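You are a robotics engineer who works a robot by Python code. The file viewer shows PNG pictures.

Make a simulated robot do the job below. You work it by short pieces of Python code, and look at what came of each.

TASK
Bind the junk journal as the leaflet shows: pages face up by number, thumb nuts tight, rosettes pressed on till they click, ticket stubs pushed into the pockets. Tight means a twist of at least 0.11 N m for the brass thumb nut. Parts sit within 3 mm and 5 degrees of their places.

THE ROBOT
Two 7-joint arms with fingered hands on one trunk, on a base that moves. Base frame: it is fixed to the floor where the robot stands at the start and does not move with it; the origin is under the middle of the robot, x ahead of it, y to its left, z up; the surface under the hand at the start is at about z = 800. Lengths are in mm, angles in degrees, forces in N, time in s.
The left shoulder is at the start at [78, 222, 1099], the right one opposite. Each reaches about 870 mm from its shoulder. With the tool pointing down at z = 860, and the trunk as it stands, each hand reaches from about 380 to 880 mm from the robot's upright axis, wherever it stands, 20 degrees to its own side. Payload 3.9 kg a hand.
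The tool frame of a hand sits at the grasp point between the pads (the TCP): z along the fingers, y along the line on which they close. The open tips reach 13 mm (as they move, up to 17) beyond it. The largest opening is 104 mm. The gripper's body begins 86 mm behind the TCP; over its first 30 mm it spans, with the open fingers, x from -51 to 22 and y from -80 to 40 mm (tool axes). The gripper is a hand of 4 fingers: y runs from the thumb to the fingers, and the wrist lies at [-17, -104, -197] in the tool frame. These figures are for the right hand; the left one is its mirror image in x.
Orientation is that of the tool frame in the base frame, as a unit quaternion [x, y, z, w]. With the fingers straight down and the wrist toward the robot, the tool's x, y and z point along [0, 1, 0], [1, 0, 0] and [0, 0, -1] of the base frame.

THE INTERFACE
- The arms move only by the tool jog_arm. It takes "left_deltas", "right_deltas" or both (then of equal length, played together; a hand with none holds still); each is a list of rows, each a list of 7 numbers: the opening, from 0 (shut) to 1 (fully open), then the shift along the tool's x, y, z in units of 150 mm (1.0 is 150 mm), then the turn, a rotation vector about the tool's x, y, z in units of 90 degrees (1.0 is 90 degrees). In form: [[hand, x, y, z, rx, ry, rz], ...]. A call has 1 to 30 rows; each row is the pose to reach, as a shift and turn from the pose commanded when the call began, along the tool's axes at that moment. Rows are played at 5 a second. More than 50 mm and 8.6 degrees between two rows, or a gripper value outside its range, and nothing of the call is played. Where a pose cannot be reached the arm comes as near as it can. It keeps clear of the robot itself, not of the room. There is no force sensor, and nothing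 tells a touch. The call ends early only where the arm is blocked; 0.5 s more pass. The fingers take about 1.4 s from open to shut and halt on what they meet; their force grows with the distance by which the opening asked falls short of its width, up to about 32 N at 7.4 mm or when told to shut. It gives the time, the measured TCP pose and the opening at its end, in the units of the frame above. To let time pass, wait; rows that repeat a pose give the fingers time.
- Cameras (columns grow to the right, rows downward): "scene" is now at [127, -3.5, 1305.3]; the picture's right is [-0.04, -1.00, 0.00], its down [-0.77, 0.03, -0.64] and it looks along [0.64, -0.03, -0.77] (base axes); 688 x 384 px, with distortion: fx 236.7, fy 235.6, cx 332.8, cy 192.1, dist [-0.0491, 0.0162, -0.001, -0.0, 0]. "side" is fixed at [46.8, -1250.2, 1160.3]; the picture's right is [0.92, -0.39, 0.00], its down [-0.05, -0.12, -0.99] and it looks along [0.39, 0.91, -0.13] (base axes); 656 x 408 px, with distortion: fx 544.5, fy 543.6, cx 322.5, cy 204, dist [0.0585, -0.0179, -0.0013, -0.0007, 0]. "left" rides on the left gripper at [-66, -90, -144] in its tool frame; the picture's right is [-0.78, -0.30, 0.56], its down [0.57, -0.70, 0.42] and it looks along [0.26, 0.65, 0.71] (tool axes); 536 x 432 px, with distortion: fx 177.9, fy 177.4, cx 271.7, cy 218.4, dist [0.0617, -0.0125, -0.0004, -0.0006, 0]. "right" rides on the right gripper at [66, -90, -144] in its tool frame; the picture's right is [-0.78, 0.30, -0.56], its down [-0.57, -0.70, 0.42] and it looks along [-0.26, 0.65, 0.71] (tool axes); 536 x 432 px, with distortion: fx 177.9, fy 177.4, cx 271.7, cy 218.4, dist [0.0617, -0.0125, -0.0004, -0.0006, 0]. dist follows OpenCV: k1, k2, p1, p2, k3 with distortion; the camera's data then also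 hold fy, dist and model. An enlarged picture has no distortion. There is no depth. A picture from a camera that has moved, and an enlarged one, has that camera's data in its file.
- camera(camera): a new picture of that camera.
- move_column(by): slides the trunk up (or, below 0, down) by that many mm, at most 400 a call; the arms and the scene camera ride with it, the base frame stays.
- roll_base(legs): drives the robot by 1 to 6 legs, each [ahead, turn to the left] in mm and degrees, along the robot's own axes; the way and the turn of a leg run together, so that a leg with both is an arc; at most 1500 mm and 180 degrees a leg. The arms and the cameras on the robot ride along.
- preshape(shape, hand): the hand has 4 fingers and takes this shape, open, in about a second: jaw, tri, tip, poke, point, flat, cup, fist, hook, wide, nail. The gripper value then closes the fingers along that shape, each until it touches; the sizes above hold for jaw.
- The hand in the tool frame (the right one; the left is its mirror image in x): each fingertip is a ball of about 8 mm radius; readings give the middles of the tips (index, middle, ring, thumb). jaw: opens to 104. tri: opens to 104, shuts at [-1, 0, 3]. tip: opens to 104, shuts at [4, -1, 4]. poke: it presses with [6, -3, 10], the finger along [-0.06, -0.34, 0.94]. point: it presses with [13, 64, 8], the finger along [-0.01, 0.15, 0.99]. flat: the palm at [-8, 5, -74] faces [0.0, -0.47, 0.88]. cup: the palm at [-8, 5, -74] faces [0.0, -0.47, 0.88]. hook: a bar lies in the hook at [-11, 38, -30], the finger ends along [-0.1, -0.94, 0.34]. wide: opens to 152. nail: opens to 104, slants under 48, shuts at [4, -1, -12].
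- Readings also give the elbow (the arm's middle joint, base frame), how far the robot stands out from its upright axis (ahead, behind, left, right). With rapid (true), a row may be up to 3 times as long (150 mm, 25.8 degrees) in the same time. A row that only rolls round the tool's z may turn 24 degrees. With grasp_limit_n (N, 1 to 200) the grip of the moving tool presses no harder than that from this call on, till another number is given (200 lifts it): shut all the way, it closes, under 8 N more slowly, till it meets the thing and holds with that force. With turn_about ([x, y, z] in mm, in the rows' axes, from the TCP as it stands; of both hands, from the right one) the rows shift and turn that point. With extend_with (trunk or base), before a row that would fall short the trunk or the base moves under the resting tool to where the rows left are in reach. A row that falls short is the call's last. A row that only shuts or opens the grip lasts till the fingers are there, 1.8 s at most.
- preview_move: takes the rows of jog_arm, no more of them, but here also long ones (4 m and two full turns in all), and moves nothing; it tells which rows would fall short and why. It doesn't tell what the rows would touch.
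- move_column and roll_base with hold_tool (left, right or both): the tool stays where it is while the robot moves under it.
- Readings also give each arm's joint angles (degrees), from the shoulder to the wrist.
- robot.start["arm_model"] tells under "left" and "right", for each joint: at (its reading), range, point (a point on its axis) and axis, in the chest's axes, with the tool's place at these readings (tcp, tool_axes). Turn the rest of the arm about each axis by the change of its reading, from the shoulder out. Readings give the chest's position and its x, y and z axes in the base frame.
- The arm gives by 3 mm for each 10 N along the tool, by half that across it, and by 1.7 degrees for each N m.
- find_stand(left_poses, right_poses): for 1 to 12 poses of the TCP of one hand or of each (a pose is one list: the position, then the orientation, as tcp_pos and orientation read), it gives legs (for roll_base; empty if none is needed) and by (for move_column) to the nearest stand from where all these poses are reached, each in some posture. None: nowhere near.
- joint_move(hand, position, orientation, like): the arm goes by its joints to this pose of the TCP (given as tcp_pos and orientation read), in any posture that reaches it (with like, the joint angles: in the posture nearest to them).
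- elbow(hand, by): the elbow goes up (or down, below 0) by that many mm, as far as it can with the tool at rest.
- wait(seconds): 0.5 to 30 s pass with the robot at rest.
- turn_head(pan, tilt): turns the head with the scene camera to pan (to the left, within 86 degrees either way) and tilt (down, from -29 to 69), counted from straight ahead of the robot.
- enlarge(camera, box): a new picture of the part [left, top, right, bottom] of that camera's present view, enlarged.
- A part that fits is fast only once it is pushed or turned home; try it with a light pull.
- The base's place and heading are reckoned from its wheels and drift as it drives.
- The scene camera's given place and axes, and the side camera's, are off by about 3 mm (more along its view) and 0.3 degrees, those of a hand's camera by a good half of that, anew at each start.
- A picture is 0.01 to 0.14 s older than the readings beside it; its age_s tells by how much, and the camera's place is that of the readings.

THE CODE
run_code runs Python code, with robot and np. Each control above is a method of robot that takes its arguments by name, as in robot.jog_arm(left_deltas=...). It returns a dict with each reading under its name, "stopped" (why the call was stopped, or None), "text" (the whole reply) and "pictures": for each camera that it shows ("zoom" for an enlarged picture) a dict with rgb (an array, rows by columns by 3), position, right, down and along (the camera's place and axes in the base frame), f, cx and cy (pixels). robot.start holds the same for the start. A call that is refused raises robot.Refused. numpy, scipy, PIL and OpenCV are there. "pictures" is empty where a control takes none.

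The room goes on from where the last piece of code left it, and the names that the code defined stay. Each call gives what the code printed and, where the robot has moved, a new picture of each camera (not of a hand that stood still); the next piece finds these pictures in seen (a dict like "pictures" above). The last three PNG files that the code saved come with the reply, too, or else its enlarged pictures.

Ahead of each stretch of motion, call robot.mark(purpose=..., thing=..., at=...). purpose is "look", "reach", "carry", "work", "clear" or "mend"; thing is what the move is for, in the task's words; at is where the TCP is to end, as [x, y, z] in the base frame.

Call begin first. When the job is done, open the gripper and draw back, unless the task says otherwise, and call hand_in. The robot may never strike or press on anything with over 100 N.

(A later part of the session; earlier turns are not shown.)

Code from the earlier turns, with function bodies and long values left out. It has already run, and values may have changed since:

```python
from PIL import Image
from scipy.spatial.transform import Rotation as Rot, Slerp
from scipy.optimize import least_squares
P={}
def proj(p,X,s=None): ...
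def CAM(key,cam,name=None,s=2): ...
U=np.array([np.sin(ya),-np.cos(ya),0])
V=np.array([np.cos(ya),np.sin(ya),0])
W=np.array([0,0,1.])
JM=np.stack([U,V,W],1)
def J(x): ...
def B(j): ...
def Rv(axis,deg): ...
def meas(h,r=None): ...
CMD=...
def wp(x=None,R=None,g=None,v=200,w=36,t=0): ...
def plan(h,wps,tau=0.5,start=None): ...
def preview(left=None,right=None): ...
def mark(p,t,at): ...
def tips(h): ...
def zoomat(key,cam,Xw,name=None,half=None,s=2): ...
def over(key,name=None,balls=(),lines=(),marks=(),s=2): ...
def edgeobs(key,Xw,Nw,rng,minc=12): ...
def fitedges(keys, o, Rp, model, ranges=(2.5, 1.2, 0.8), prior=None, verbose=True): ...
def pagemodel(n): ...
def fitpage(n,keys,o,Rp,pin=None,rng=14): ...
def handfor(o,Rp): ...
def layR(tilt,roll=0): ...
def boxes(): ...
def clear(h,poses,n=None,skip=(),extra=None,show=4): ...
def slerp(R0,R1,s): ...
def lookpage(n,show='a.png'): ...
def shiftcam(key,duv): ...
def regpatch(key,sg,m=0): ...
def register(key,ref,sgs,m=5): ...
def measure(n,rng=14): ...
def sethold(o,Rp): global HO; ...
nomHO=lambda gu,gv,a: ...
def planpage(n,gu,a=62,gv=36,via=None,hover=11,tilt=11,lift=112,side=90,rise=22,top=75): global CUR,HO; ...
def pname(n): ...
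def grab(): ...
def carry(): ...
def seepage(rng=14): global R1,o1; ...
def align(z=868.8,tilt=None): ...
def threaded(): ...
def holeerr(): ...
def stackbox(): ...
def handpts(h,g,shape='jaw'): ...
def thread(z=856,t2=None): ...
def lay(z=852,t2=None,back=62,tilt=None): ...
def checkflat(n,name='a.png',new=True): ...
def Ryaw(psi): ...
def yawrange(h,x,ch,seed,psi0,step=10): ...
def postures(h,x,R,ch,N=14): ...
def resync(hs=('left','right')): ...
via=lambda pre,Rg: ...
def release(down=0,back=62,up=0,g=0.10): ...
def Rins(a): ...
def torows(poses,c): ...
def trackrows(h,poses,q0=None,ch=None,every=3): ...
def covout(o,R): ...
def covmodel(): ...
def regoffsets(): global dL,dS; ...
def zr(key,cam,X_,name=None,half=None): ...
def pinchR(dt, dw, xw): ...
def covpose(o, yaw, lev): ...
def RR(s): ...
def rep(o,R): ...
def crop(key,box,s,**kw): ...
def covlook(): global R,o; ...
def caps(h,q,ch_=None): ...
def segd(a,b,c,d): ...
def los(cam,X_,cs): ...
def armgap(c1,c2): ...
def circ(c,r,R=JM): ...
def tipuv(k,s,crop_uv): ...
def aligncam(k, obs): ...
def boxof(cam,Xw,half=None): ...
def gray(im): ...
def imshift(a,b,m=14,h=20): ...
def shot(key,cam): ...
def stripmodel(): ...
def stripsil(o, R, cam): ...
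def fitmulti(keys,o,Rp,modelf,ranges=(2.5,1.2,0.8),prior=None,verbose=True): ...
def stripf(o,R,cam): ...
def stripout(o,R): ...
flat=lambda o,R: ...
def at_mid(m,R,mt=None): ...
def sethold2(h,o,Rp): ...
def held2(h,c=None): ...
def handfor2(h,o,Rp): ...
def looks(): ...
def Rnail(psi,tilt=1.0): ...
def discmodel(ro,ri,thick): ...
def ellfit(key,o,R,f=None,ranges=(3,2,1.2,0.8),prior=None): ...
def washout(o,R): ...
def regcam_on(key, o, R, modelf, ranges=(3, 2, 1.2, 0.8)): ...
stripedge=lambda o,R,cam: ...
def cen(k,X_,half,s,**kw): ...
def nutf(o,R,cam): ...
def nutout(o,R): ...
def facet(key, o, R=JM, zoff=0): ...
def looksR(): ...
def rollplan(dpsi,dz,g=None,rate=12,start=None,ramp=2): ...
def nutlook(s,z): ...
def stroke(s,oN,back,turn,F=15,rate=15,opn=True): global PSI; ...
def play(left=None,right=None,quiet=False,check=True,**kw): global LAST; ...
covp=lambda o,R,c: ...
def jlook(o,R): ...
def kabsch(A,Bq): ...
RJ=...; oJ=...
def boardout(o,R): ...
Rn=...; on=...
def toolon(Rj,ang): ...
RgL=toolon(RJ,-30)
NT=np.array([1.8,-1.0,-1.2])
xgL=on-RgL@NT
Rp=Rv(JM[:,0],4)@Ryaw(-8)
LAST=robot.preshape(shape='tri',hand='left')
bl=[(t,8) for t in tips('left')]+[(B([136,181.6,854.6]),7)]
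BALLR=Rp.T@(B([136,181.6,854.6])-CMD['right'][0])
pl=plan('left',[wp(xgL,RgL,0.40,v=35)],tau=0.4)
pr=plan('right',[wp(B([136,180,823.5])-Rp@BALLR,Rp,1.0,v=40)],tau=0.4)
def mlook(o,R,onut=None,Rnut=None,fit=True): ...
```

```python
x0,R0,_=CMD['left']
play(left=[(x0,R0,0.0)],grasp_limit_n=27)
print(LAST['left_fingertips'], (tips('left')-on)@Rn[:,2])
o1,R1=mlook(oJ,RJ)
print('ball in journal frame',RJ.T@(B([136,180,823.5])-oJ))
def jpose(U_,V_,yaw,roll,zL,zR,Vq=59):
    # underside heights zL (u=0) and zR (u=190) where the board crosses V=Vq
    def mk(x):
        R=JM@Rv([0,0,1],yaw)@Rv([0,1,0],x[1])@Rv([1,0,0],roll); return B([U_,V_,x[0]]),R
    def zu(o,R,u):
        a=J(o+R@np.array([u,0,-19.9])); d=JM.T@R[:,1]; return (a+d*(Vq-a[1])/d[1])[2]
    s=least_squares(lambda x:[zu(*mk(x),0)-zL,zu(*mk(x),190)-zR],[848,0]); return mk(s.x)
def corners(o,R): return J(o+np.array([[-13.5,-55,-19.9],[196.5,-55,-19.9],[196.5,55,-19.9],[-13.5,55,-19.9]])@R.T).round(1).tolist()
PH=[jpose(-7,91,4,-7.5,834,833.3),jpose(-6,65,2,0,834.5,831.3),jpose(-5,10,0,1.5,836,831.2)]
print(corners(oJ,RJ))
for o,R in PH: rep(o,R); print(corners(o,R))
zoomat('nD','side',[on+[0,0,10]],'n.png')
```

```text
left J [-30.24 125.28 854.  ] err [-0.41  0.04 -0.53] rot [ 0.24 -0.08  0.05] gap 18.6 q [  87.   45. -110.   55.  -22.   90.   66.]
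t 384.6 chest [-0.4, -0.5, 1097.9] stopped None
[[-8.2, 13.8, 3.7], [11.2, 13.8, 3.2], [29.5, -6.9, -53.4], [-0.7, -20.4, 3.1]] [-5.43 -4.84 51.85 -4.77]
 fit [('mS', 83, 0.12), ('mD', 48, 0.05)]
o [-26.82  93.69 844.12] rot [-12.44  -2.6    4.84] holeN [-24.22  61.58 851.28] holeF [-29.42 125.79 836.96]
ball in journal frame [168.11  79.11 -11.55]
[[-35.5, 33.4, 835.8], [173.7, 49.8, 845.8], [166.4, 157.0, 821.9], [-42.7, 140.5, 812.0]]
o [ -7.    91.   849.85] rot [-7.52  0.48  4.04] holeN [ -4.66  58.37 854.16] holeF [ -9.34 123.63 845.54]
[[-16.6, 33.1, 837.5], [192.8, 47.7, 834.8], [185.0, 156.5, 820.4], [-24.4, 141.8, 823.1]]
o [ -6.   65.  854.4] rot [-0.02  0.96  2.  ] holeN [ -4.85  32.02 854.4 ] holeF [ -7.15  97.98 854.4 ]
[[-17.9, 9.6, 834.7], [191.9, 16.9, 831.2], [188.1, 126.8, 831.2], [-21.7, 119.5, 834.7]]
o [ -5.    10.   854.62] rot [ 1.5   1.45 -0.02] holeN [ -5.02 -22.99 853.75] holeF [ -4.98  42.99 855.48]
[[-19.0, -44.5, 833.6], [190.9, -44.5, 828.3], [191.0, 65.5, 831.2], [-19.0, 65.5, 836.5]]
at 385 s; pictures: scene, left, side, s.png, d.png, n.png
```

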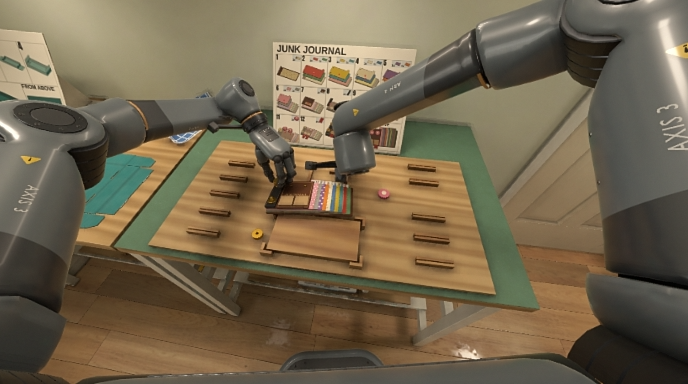

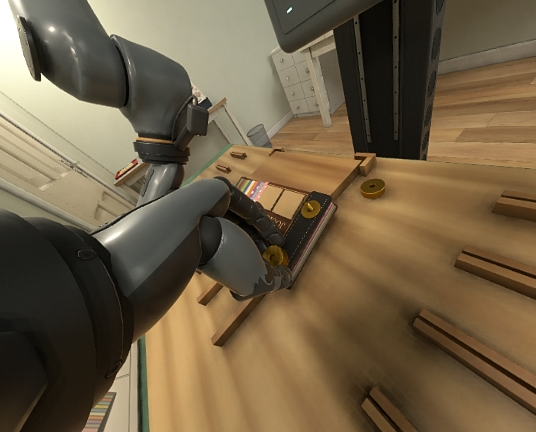

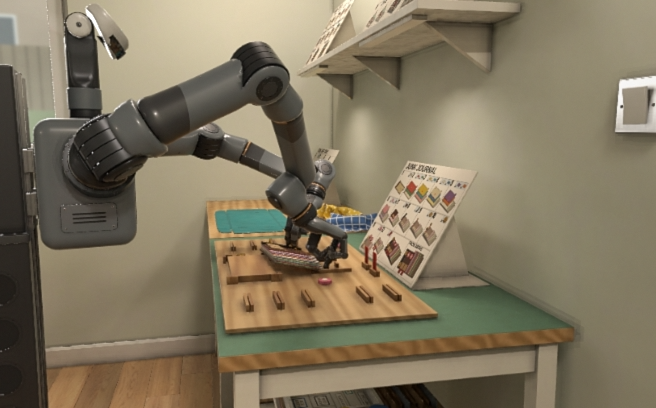

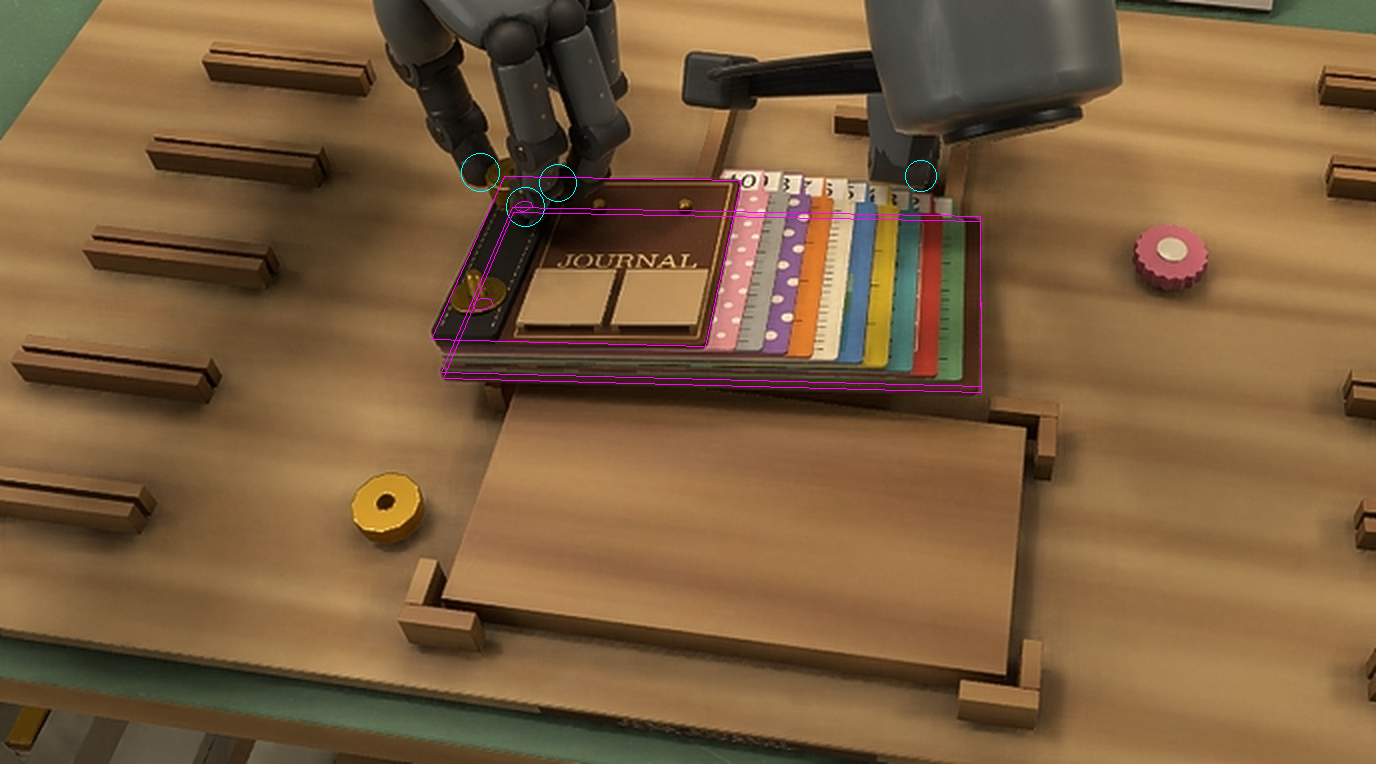

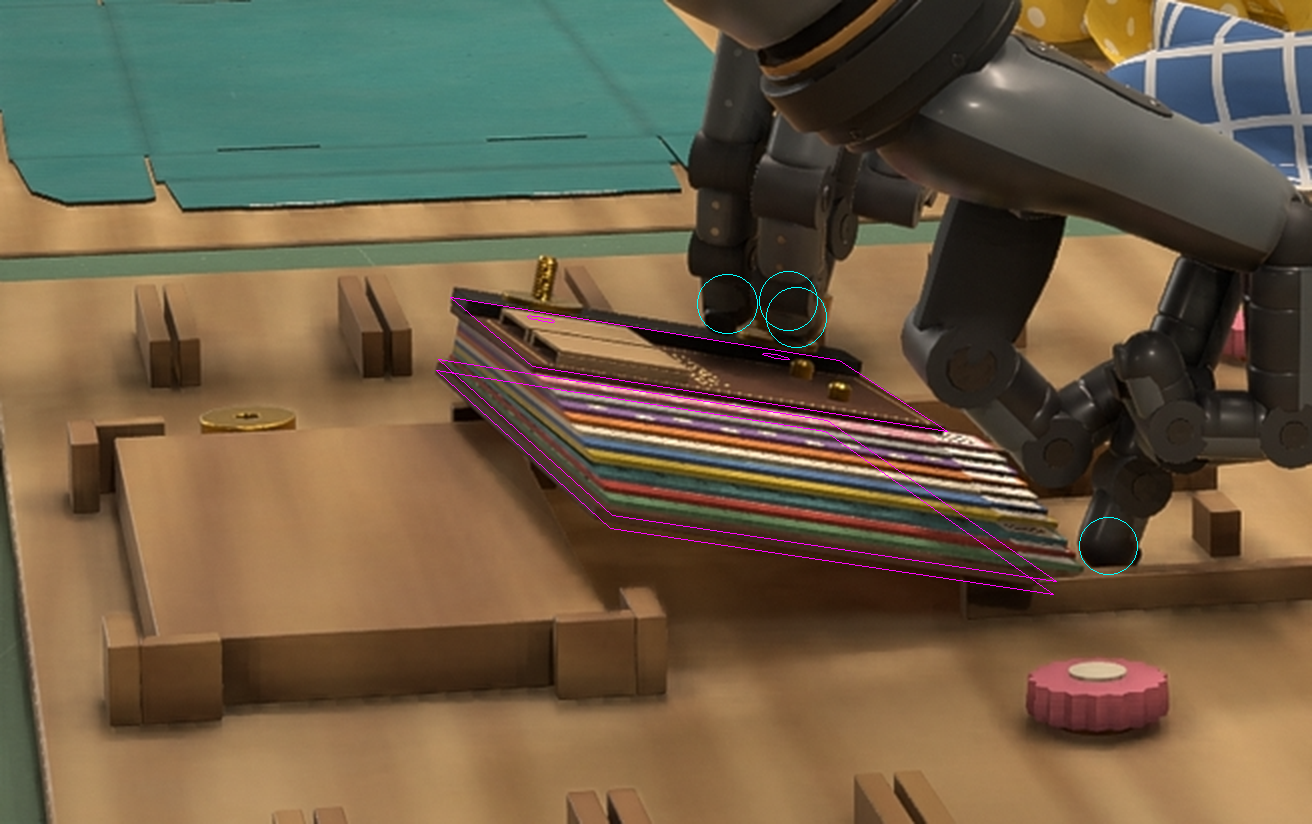

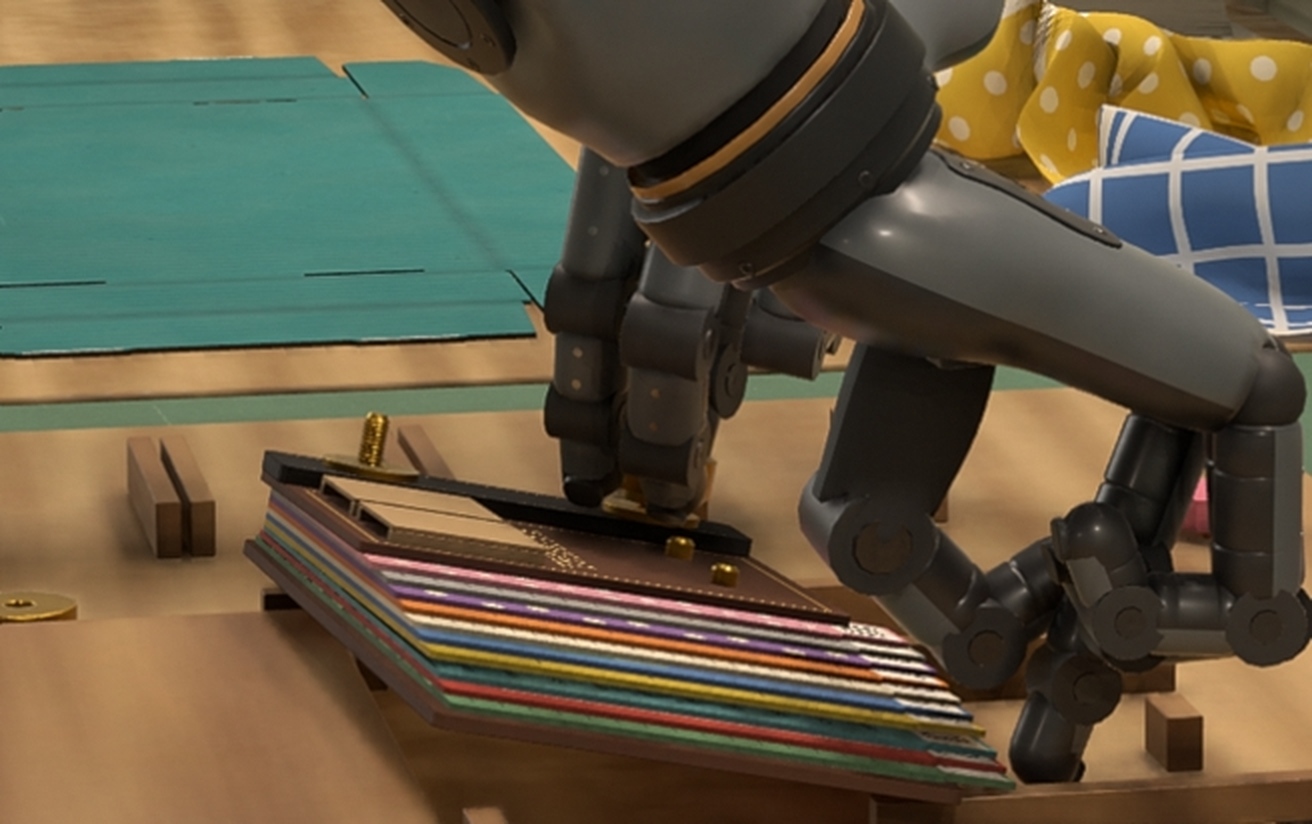

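```python
sethold2('left',oJ,RJ)
def ballfor(o,R,gap,Uw=136,zb=-11.8):
    a=J(o+R@np.array([0,74+gap,zb])); d=JM.T@R[:,0]; return B(a+d*(Uw-a[0])/d[0])
def twohand(seq,T):
    wl=[];wr=[]
    for (o,R,gap),t in zip(seq,T):
        x,Rl=handfor2('left',o,R); wl.append(wp(x,Rl,0.0,t=t)); wr.append(wp(ballfor(o,R,gap)-Rp@BALLR,Rp,1.0,t=t))
        print('L',J(x),'ball',J(ballfor(o,R,gap)))
    return plan('left',wl,tau=0.5),plan('right',wr,tau=0.5)
mid=jpose(-24,92,4.2,-10.5,833.5,839.5); print(corners(*mid))
pl,pr=twohand([(*mid,4),(*PH[0],2)],[0.6,1.2])
mark('mend','journal',pl[-1][0])
play(left=pl,right=pr)
print(LAST['left_fingertips'])
mlook(*PH[0],fit=False);
```

```text
[[-33.1, 33.5, 837.8], [176.3, 48.9, 841.6], [168.8, 156.7, 821.5], [-40.6, 141.4, 817.8]]
L [-26.43 124.61 859.37] ball [136.   178.49 824.76]
L [ -8.89 122.98 863.31] ball [136.   174.99 826.31]
left J [-10.31 122.77 862.7 ] err [-1.43 -0.21 -0.61] rot [0.17 0.09 0.2 ] gap 5.3 q [  91.   48. -110.   64.  -26.   82.   70.]
right J [141.58 185.75 824.7 ] err [ 0.73  1.29 -0.24] rot [ 0.01 -0.09  0.04] gap 0.0 q [ 118.   40. -125.  100. -112.   47.  -74.]
t 387.2 chest [-0.4, -0.5, 1097.9] stopped None
[[-8.3, 10.4, 3.5], [11.2, 10.6, 5.1], [29.5, -7.1, -61.5], [1.8, -8.8, 1.6]]
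at 387 s; pictures: scene, right, left, side, s.png, d.png
```

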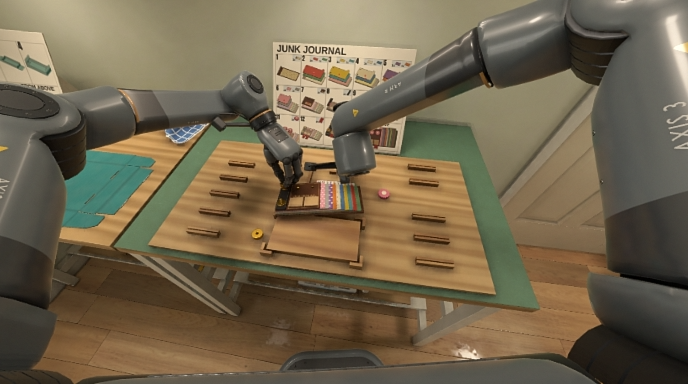

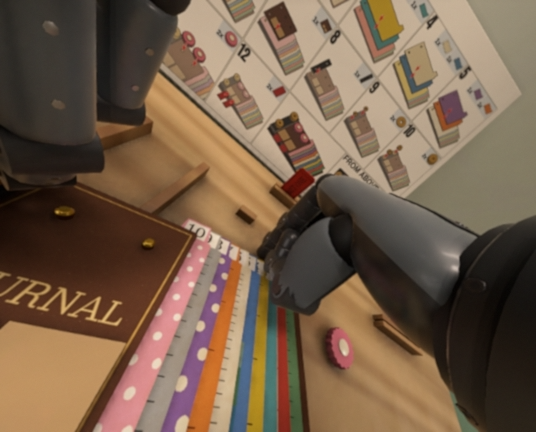

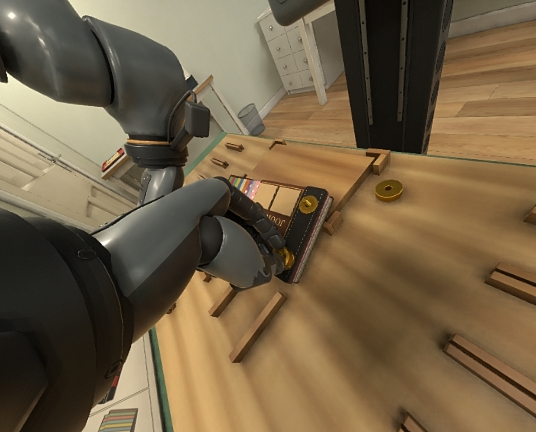

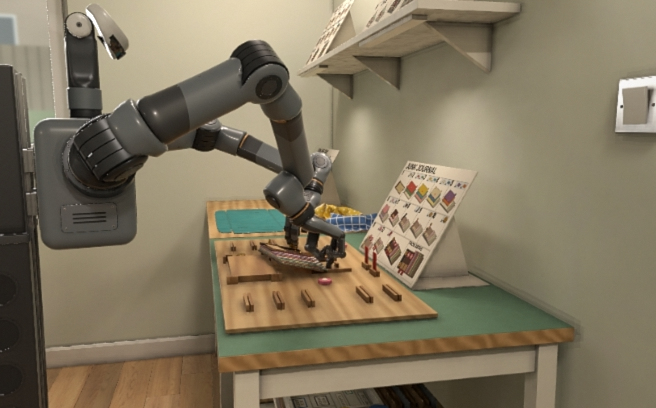

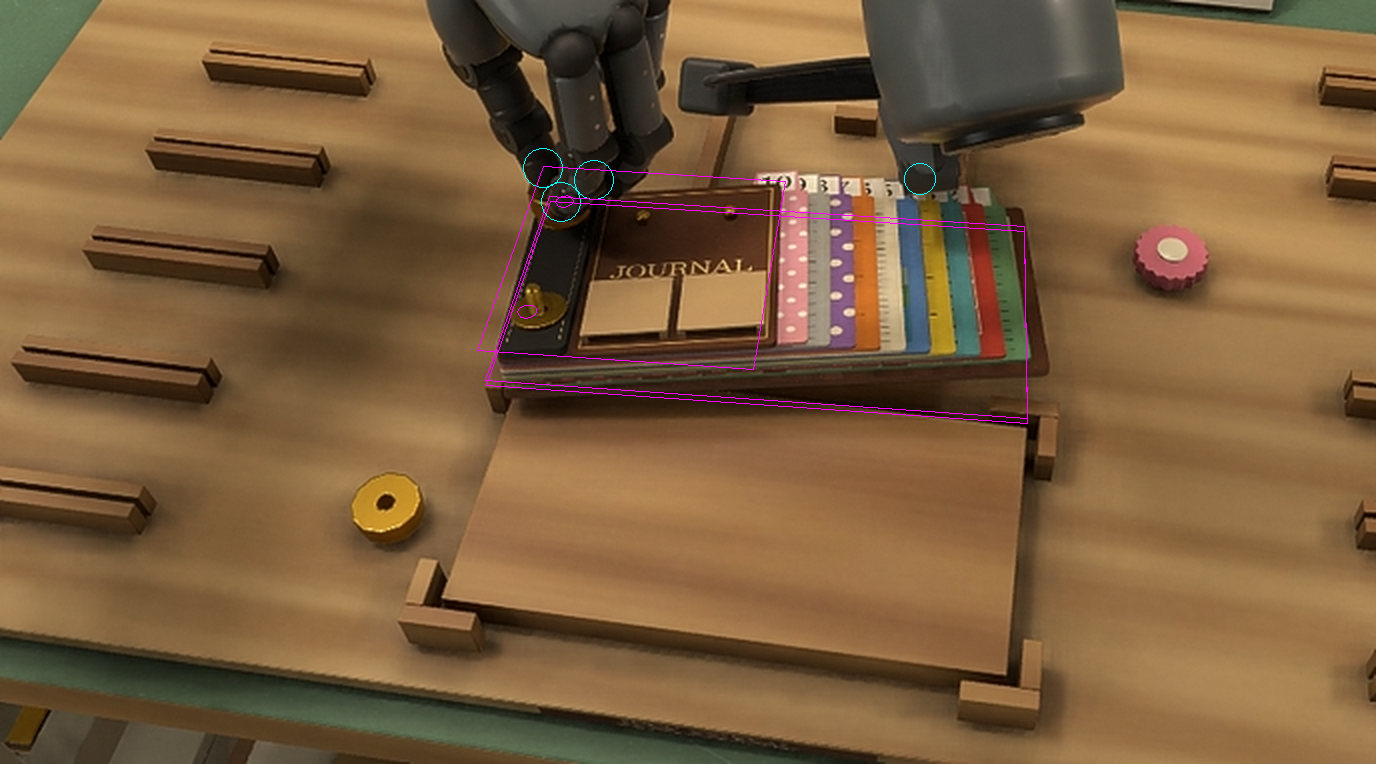

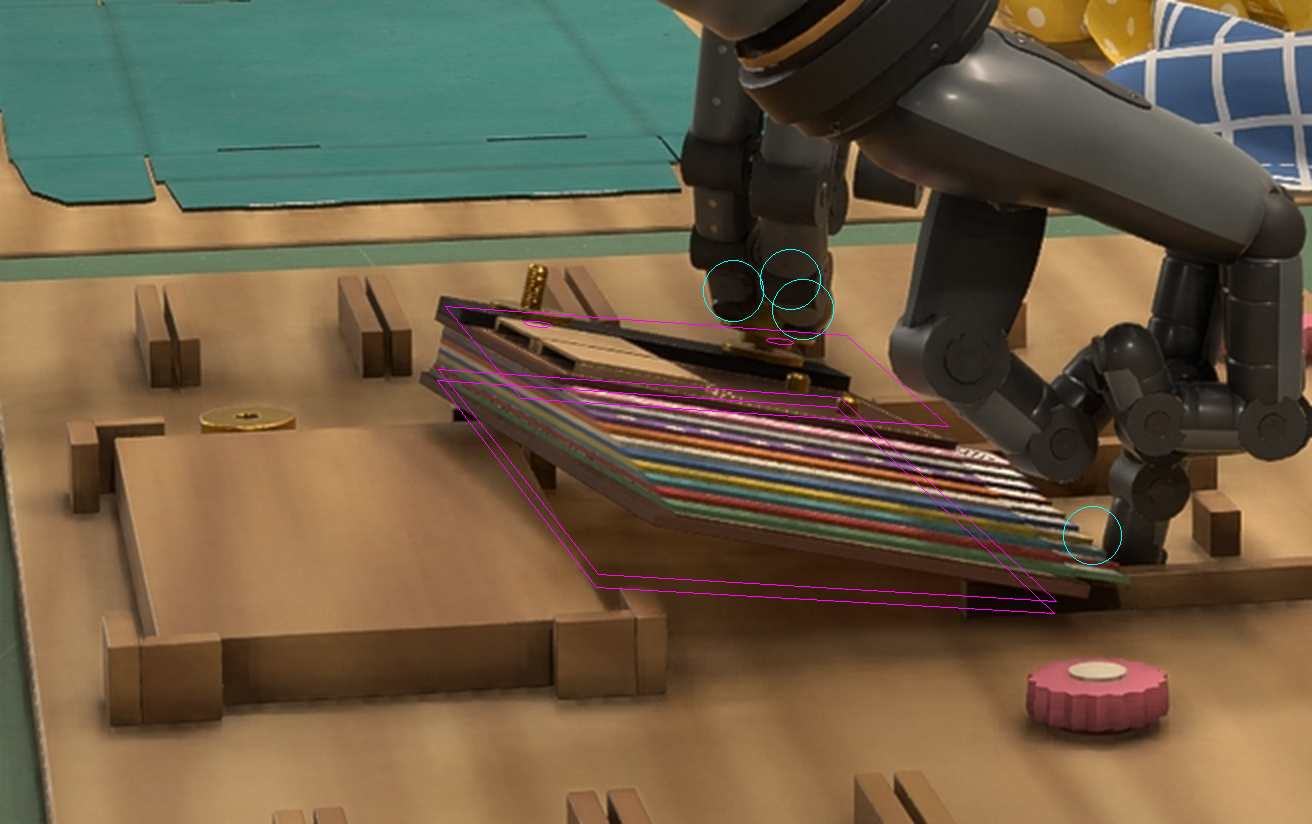

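```python
zoomat('nD','side',[B([-10,125,860])],'n.png')
zoomat('nL','left',[B([-40,30,830]),B([-30,150,815]),B([30,130,860])],'l.png')
zoomat('nR','right',[B([100,150,830]),B([190,150,815]),B([140,200,830])],'r.png')
print(LAST['right_fingertips'], J(tips('left')), J(tips('right')))
```

```text
[[6.8, 0.3, 2.5], [-10.8, -4.2, -46.1], [-29.9, -7.3, -54.1], [7.2, -3.2, -40.3]] [[ -4.56 110.43 860.74]
 [  4.07 127.55 856.87]
 [ -3.61 160.06 919.86]
 [-17.47 127.97 860.45]] [[134.77 185.89 822.19]
 [152.5  178.88 870.45]
 [171.72 176.17 878.31]
 [134.48 179.39 864.64]]
at 387 s; pictures: n.png, l.png, r.png
```

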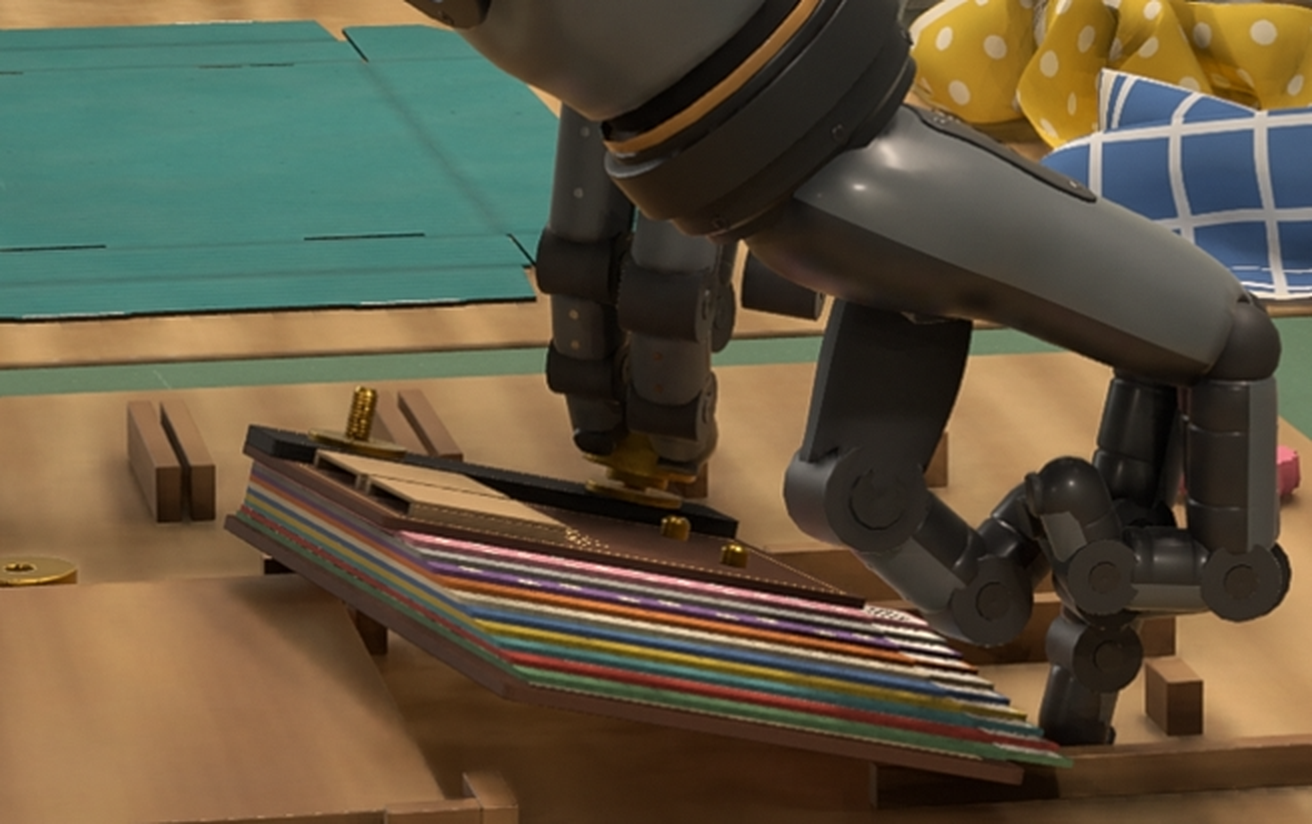

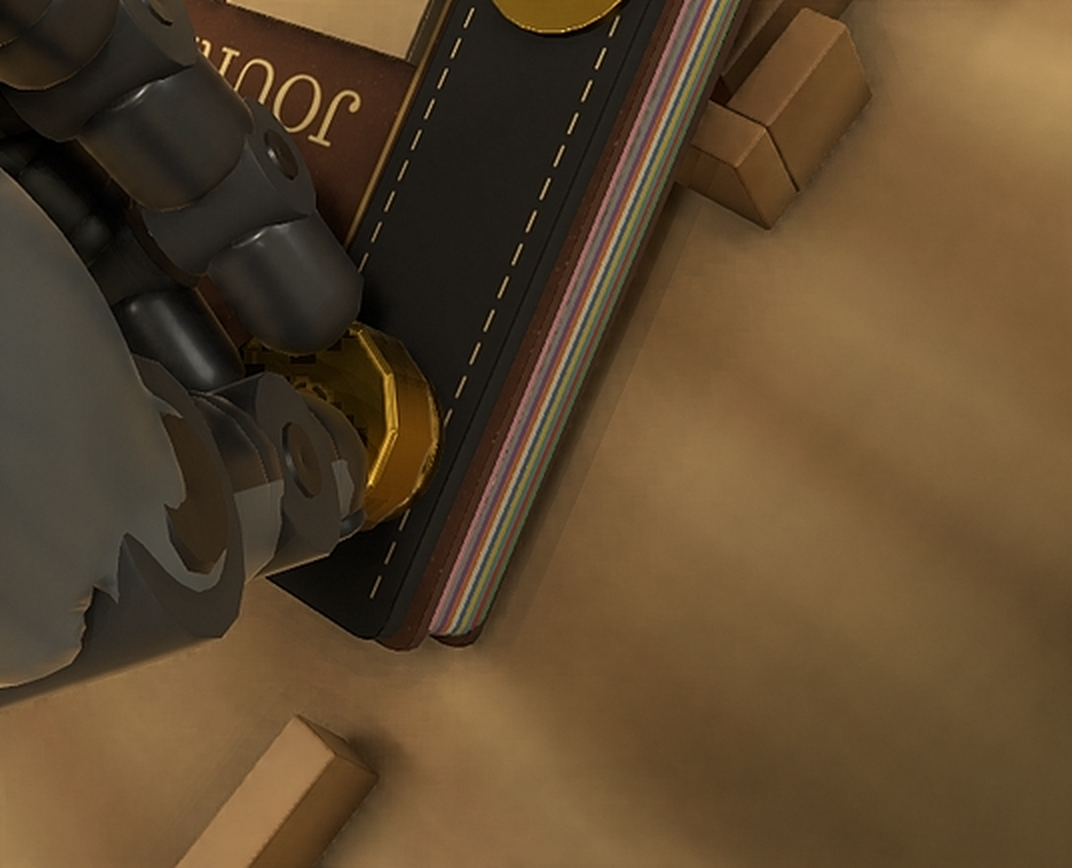

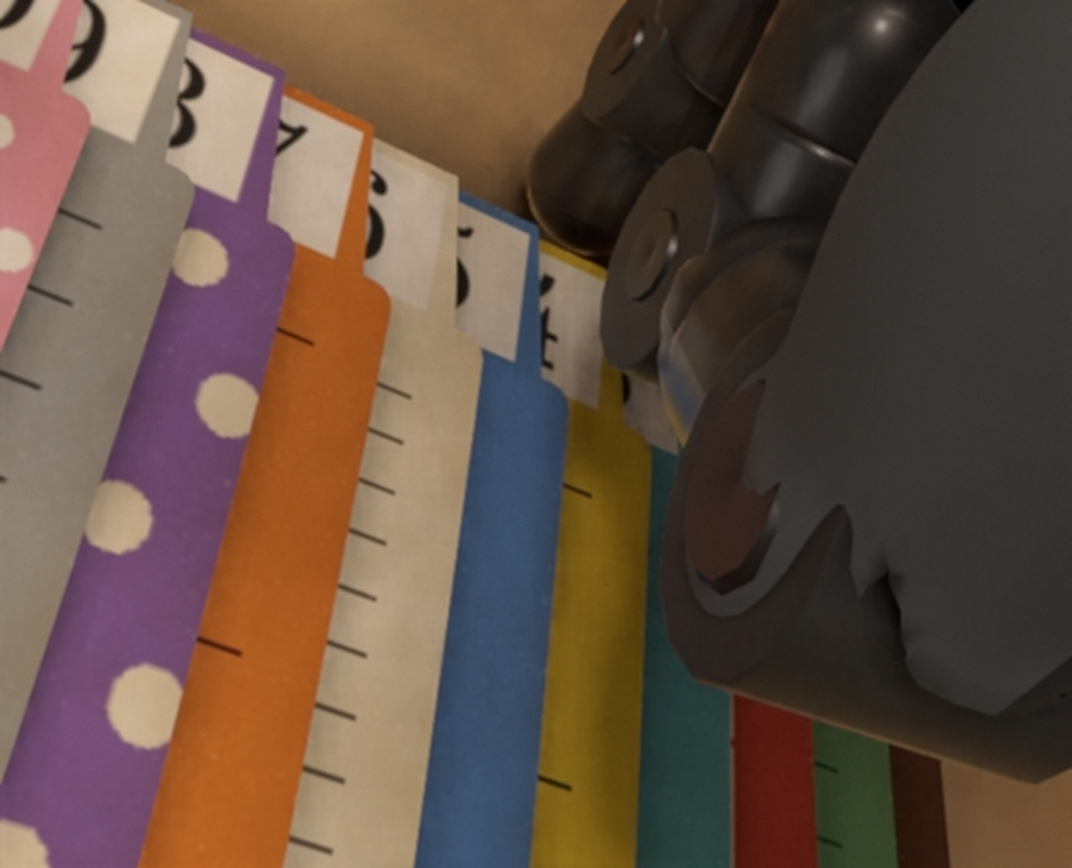

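```python
def pnp(obs,o,R):
    def rs(x):
        Rr=Rot.from_rotvec(x[3:]/100).as_matrix()@R
        return np.concatenate([proj(P[k],o+x[:3]+Rr@np.array(m,float),2)-np.array(uv) for k,m,uv in obs])
    s=least_squares(rs,np.zeros(6)); print(s.fun.round(1)); return o+s.x[:3],Rot.from_rotvec(s.x[3:]/100).as_matrix()@R
obs=[('mS',(196.5,-55,-16.9),(1050,373)),('mD',(196.5,-55,-16.9),(660,513)),('mS',(196.5,55,-16.9),(1021,208)),('mD',(196.5,55,-16.9),(1090,584)),
('mS',(0,-33,17),(533,287)),('mD',(0,-33,17),(537,267)),('mS',(33.7,31,3.8),(643,212)),('mS',(71,31,3.8),(730,209)),('mD',(33.7,31,3.8),(798,375)),('mD',(71,31,3.8),(849,398)),('mD',(-13.5,-55,-16.9),(422,373))]
o2,R2=pnp(obs,*PH[0]); rep(o2,R2); print(corners(o2,R2))
def boardf(o,R,cam):
    d=R.T@(cam-o); ps=[];ns=[]
    for u in np.linspace(0,188,24): ps.append([u,-55,-19.9 if d[1]<-55 else -16.9]); ns.append([0,-1,0])
    for v in np.linspace(-48,48,16): ps.append([196.5,v,-19.9 if d[0]>196.5 else -16.9]); ns.append([1,0,0])
    return np.array(ps,float),np.array(ns,float),np.ones(len(ps))
def show(o,R):
    x,Rr=meas('right')
    bl=[(t,7.5) for t in tips('left')[[0,1,3]]]+[(tips('right')[0],7.5)]
    ls=covout(o,R)+boardout(o,R)
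    over('mS','s.png',balls=bl,lines=ls); over('mD','d.png',balls=bl,lines=ls)
    return bl,ls
bl,ls=show(o2,R2); over('nL','l.png',balls=bl,lines=ls)
print(R2.T@(tips('right')[0]-o2), (tips('left')-o2)@R2)
```

```text
[-0.1 -2.4 -3.7  1.5  2.6 -2.4  5.   0.6 -3.  -1.   3.8 -0.  -0.4  2.4  0.6  1.6 -0.2 -0.  -4.5 -0.4 -0.8 -0.7]
o [ -4.01  86.78 845.85] rot [-13.54  -4.02   8.57] holeN [  0.59  55.06 853.72] holeF [ -8.61 118.5  837.99]
[[-7.9, 27.3, 839.0], [199.2, 60.0, 849.8], [183.9, 165.7, 823.6], [-23.3, 133.0, 812.8]]
[151.12  81.56 -12.41] [[ 3.91 19.26 19.87]
 [14.9  35.44 19.27]
 [15.63 52.75 88.44]
 [-6.1  37.98 24.71]]
at 387 s; pictures: s.png, d.png, l.png
```

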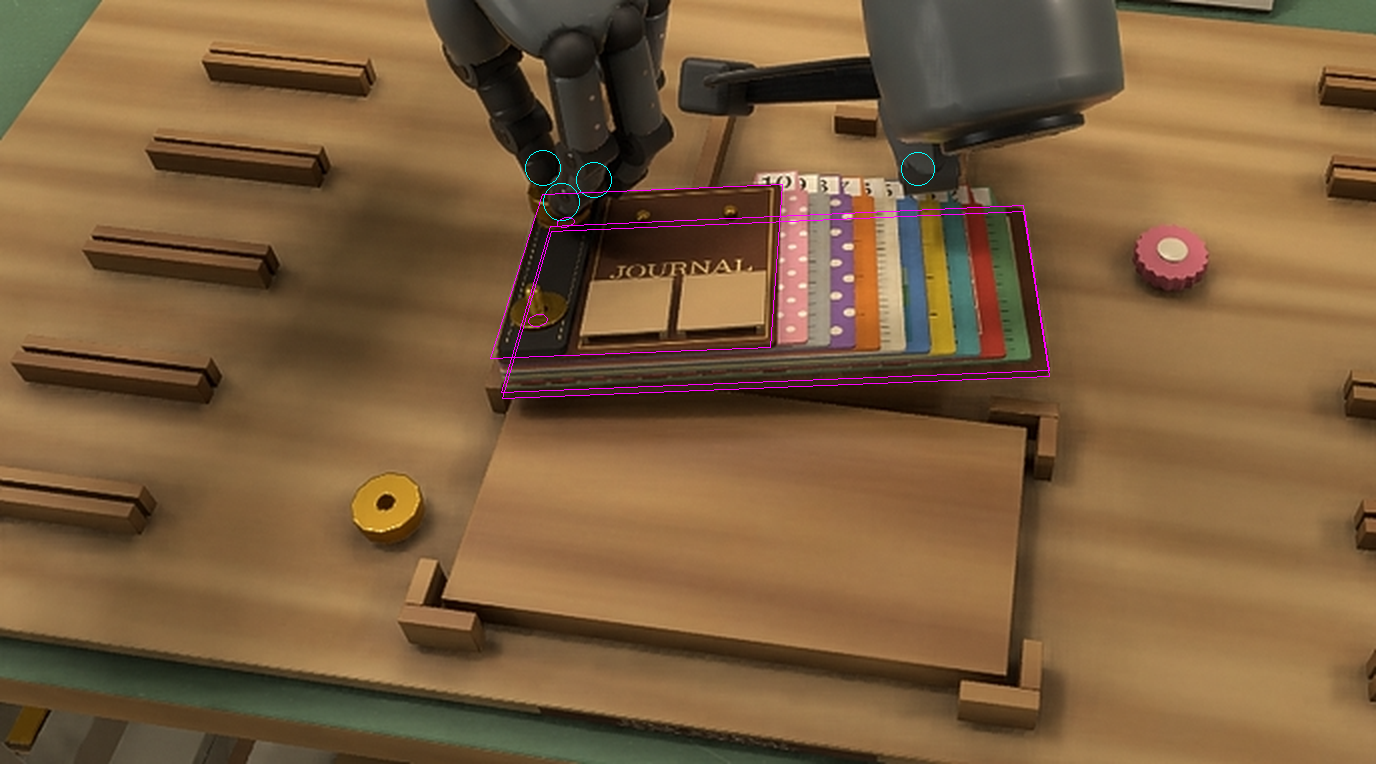

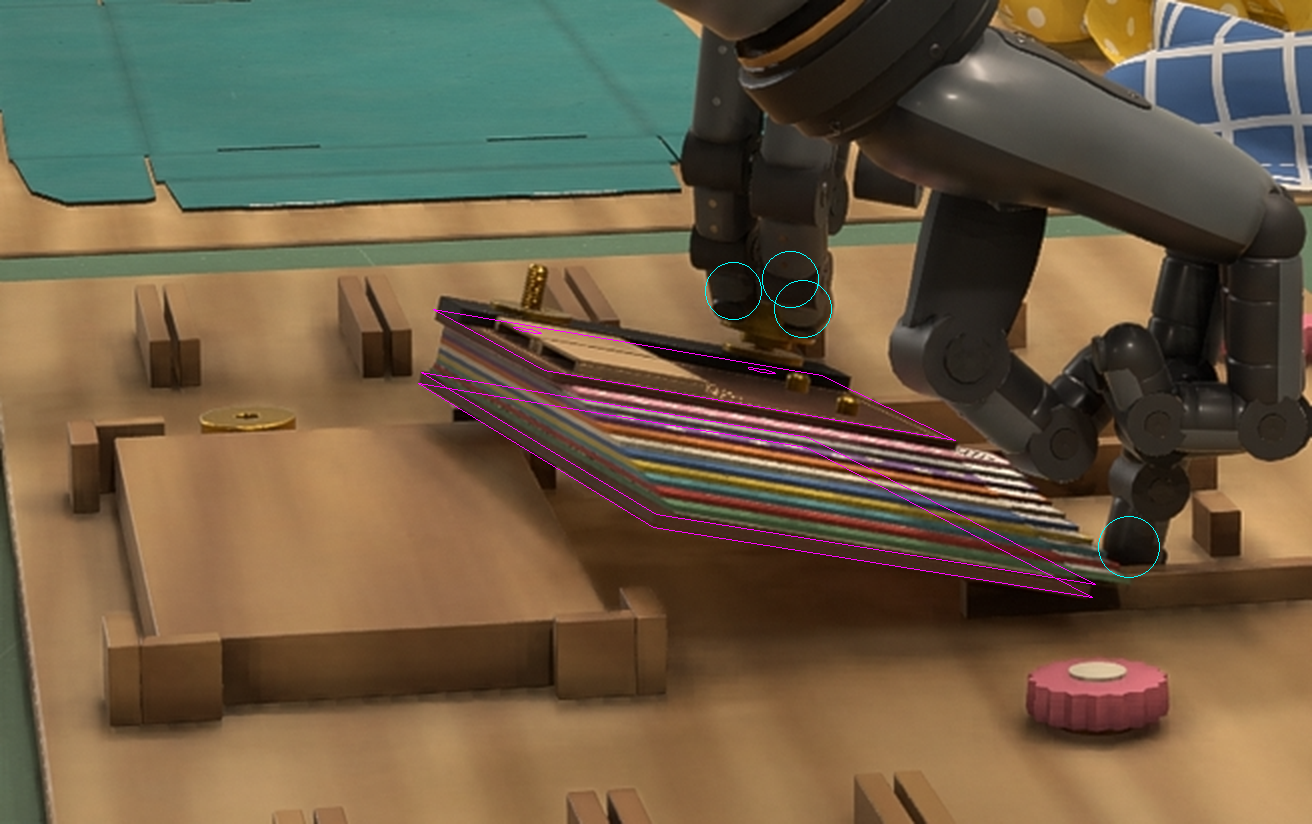

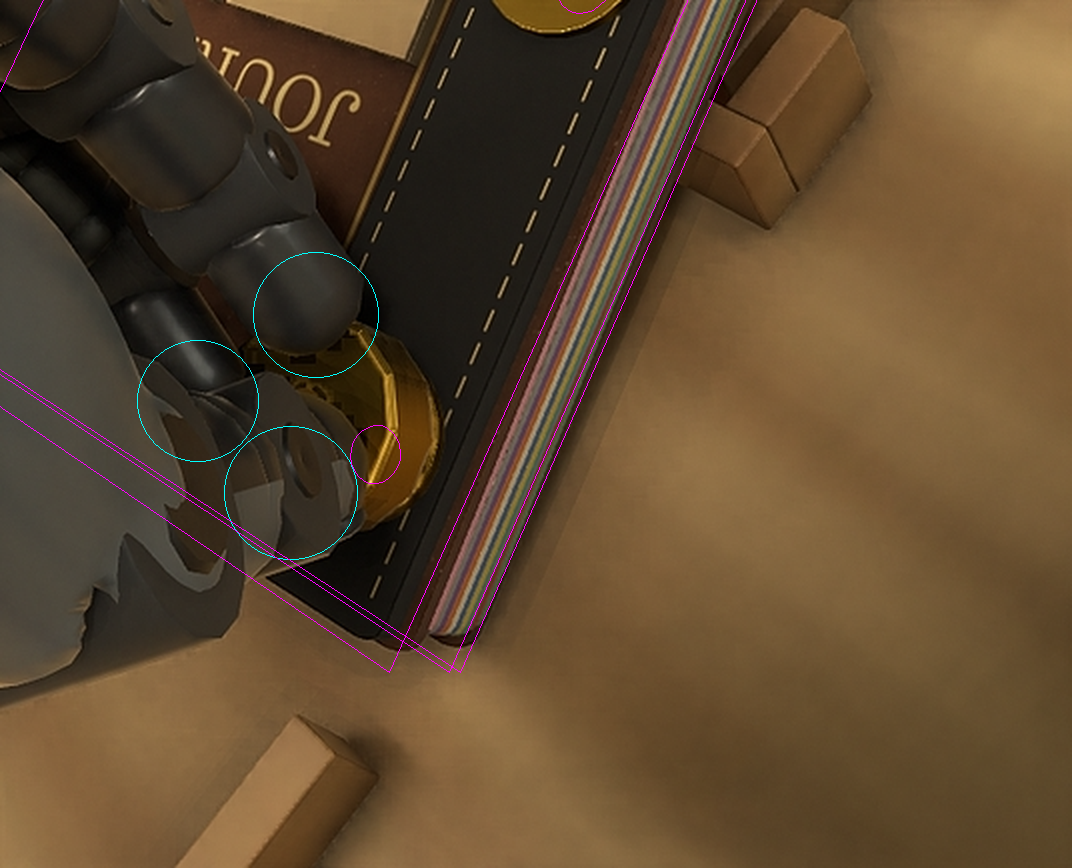

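```python
BALLR=np.array(LAST['right_fingertips'][0])
RLp=Rv(V,-8)@Rv(U,-20)@Ryaw(248)
IDX=np.array([-7.5,8,4.]); 
print('left axes',(JM.T@RLp).round(2))
for t in ([-7.5,8,4],[11,8,4],[0,-9,3],[17,-104,-197],[-66,-90,-144]): print(t,(JM.T@RLp@np.array(t)).round(1))
fc=o2+R2@np.array([25,55,-8]); print('face',J(fc))
xb=fc+R2[:,1]*(7.5+6); xb[2]=B([0,0,825])[2]; xL1=xb-RLp@IDX; print(J(xb),J(xL1))
x0,R0,_=CMD['left']
pl=plan('left',[wp(x0+[0,0,11],R0,0.10,v=40),wp(B([4,166,872]),slerp(R0,RLp,0.7),0.05,v=70),wp(xL1+V*4+W*12,RLp,0.0,v=70),wp(xL1,RLp,0.0,v=35)],tau=0.4)
preview(left=pl)
trackrows('left',pl)
pr=plan('right',[wp(B([127,178,824.5])-Rp@BALLR,Rp,1.0,v=20),wp(B([127,158,824.5])-Rp@BALLR,Rp,1.0,v=12)],tau=0.4)
preview(right=pr)
```

```text
left axes [[ 0.24  0.96  0.13]
 [ 0.92 -0.18 -0.34]
 [-0.31  0.2  -0.93]]
[-7.5, 8, 4] [ 6.4 -9.7  0.2]
[11, 8, 4] [10.8  7.3 -5.5]
[0, -9, 3] [-8.3  0.6 -4.6]
[17, -104, -197] [-121.8  102.   157.1]
[-66, -90, -144] [-121.2    4.8  135.9]
face [ 13.68 141.72 826.28]
[ 11.8  154.69 825.  ] [  5.37 164.43 824.81]
12 rows: every row is in reach
left fingertips at the last pose, as now bent (base frame): [[567.0, 74.0, 827.0], [583.0, 66.0, 819.0], [629.0, 79.0, 871.0], [582.0, 89.0, 821.0]]
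0 [  90.   48. -107.   63.  -28.   83.   71.] 0.0 [-204. -105. 1144.]
3 [  86.   43. -101.   54.  -29.   89.   75.] 0.0 [-189.  -94. 1122.]
6 [  81.   31. -100.   32.  -25.   98.   78.] 0.0 [-142.  -73. 1080.]
9 [  77.   26. -100.   23.  -24.  100.   78.] 0.0 [-124.  -71. 1051.]
11 [ 77.  26. -99.  23. -24.  99.  78.] 0.0 [-126.  -72. 1049.]
13 rows: every row is in reach
right fingertips at the last pose, as now bent (base frame): [[550.0, -39.0, 824.0], [540.0, -55.0, 873.0], [534.0, -74.0, 881.0], [544.0, -38.0, 867.0]]
at 387 s; pictures: scene, side
```

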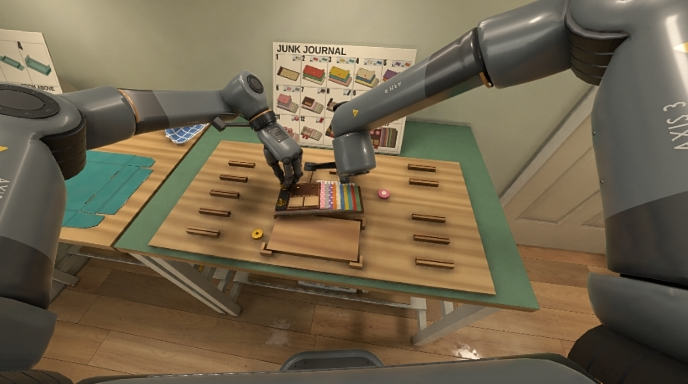

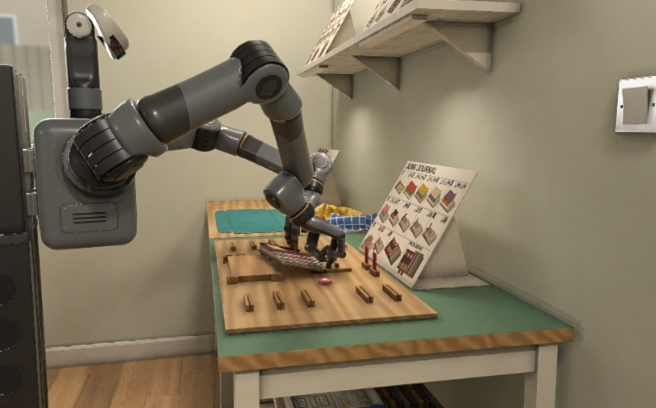

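```python
xL1=B([5.4,165,828])
pl=plan('left',[wp(x0+[0,0,11],R0,0.10,v=40),wp(B([4,168,872]),slerp(R0,RLp,0.7),0.05,v=70),wp(xL1+V*4+W*12,RLp,0.0,v=70),wp(xL1,RLp,0.0,v=35)],tau=0.4)
pr=plan('right',[wp(t=0.6),wp(B([127,179,824.5])-Rp@BALLR,Rp,1.0,v=20),wp(B([127,158,824.5])-Rp@BALLR,Rp,1.0,v=12)],tau=0.4)
mark('mend','journal',xL1)
play(left=pl,right=pr,grasp_limit_n=15)
def mshots():
    zr('mS','scene',[B([-60,-65,825]),B([-60,200,860]),B([210,200,840]),B([210,-65,825])])
    zoomat('mD','side',[B([-20,-65,825]),B([0,200,905]),B([200,200,815]),B([200,-65,815])])
mshots(); show(o2,R2); print(J(tips('left')),J(tips('right')),LAST['right_fingertips'])
```

```text
left J [  5.7  165.33 827.6 ] err [ 0.3   0.33 -0.4 ] rot [ 0.02  0.12 -0.21] gap 0.0 q [  80.   27. -112.   27.  -13.   97.   76.]
right J [135.1  159.37 827.2 ] err [1.3  1.51 0.2 ] rot [ 0.01 -0.09  0.04] gap 0.0 q [ 120.   39. -124.  104. -113.   50.  -70.]
t 391.9 chest [-0.2, -0.6, 1097.9] stopped None
[[ 19.57 153.54 827.93]
 [  3.45 176.56 824.34]
 [  1.08 215.06 877.01]
 [ 13.06 161.63 832.76]] [[127.92 161.4  823.22]
 [146.03 152.5  872.95]
 [165.24 149.79 880.81]
 [128.64 152.37 868.  ]] [[7.1, 2.1, 4.1], [-10.8, -4.2, -46.1], [-29.9, -7.3, -54.1], [6.6, -3.8, -41.2]]
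at 392 s; pictures: scene, right, left, side, s.png, d.png
```

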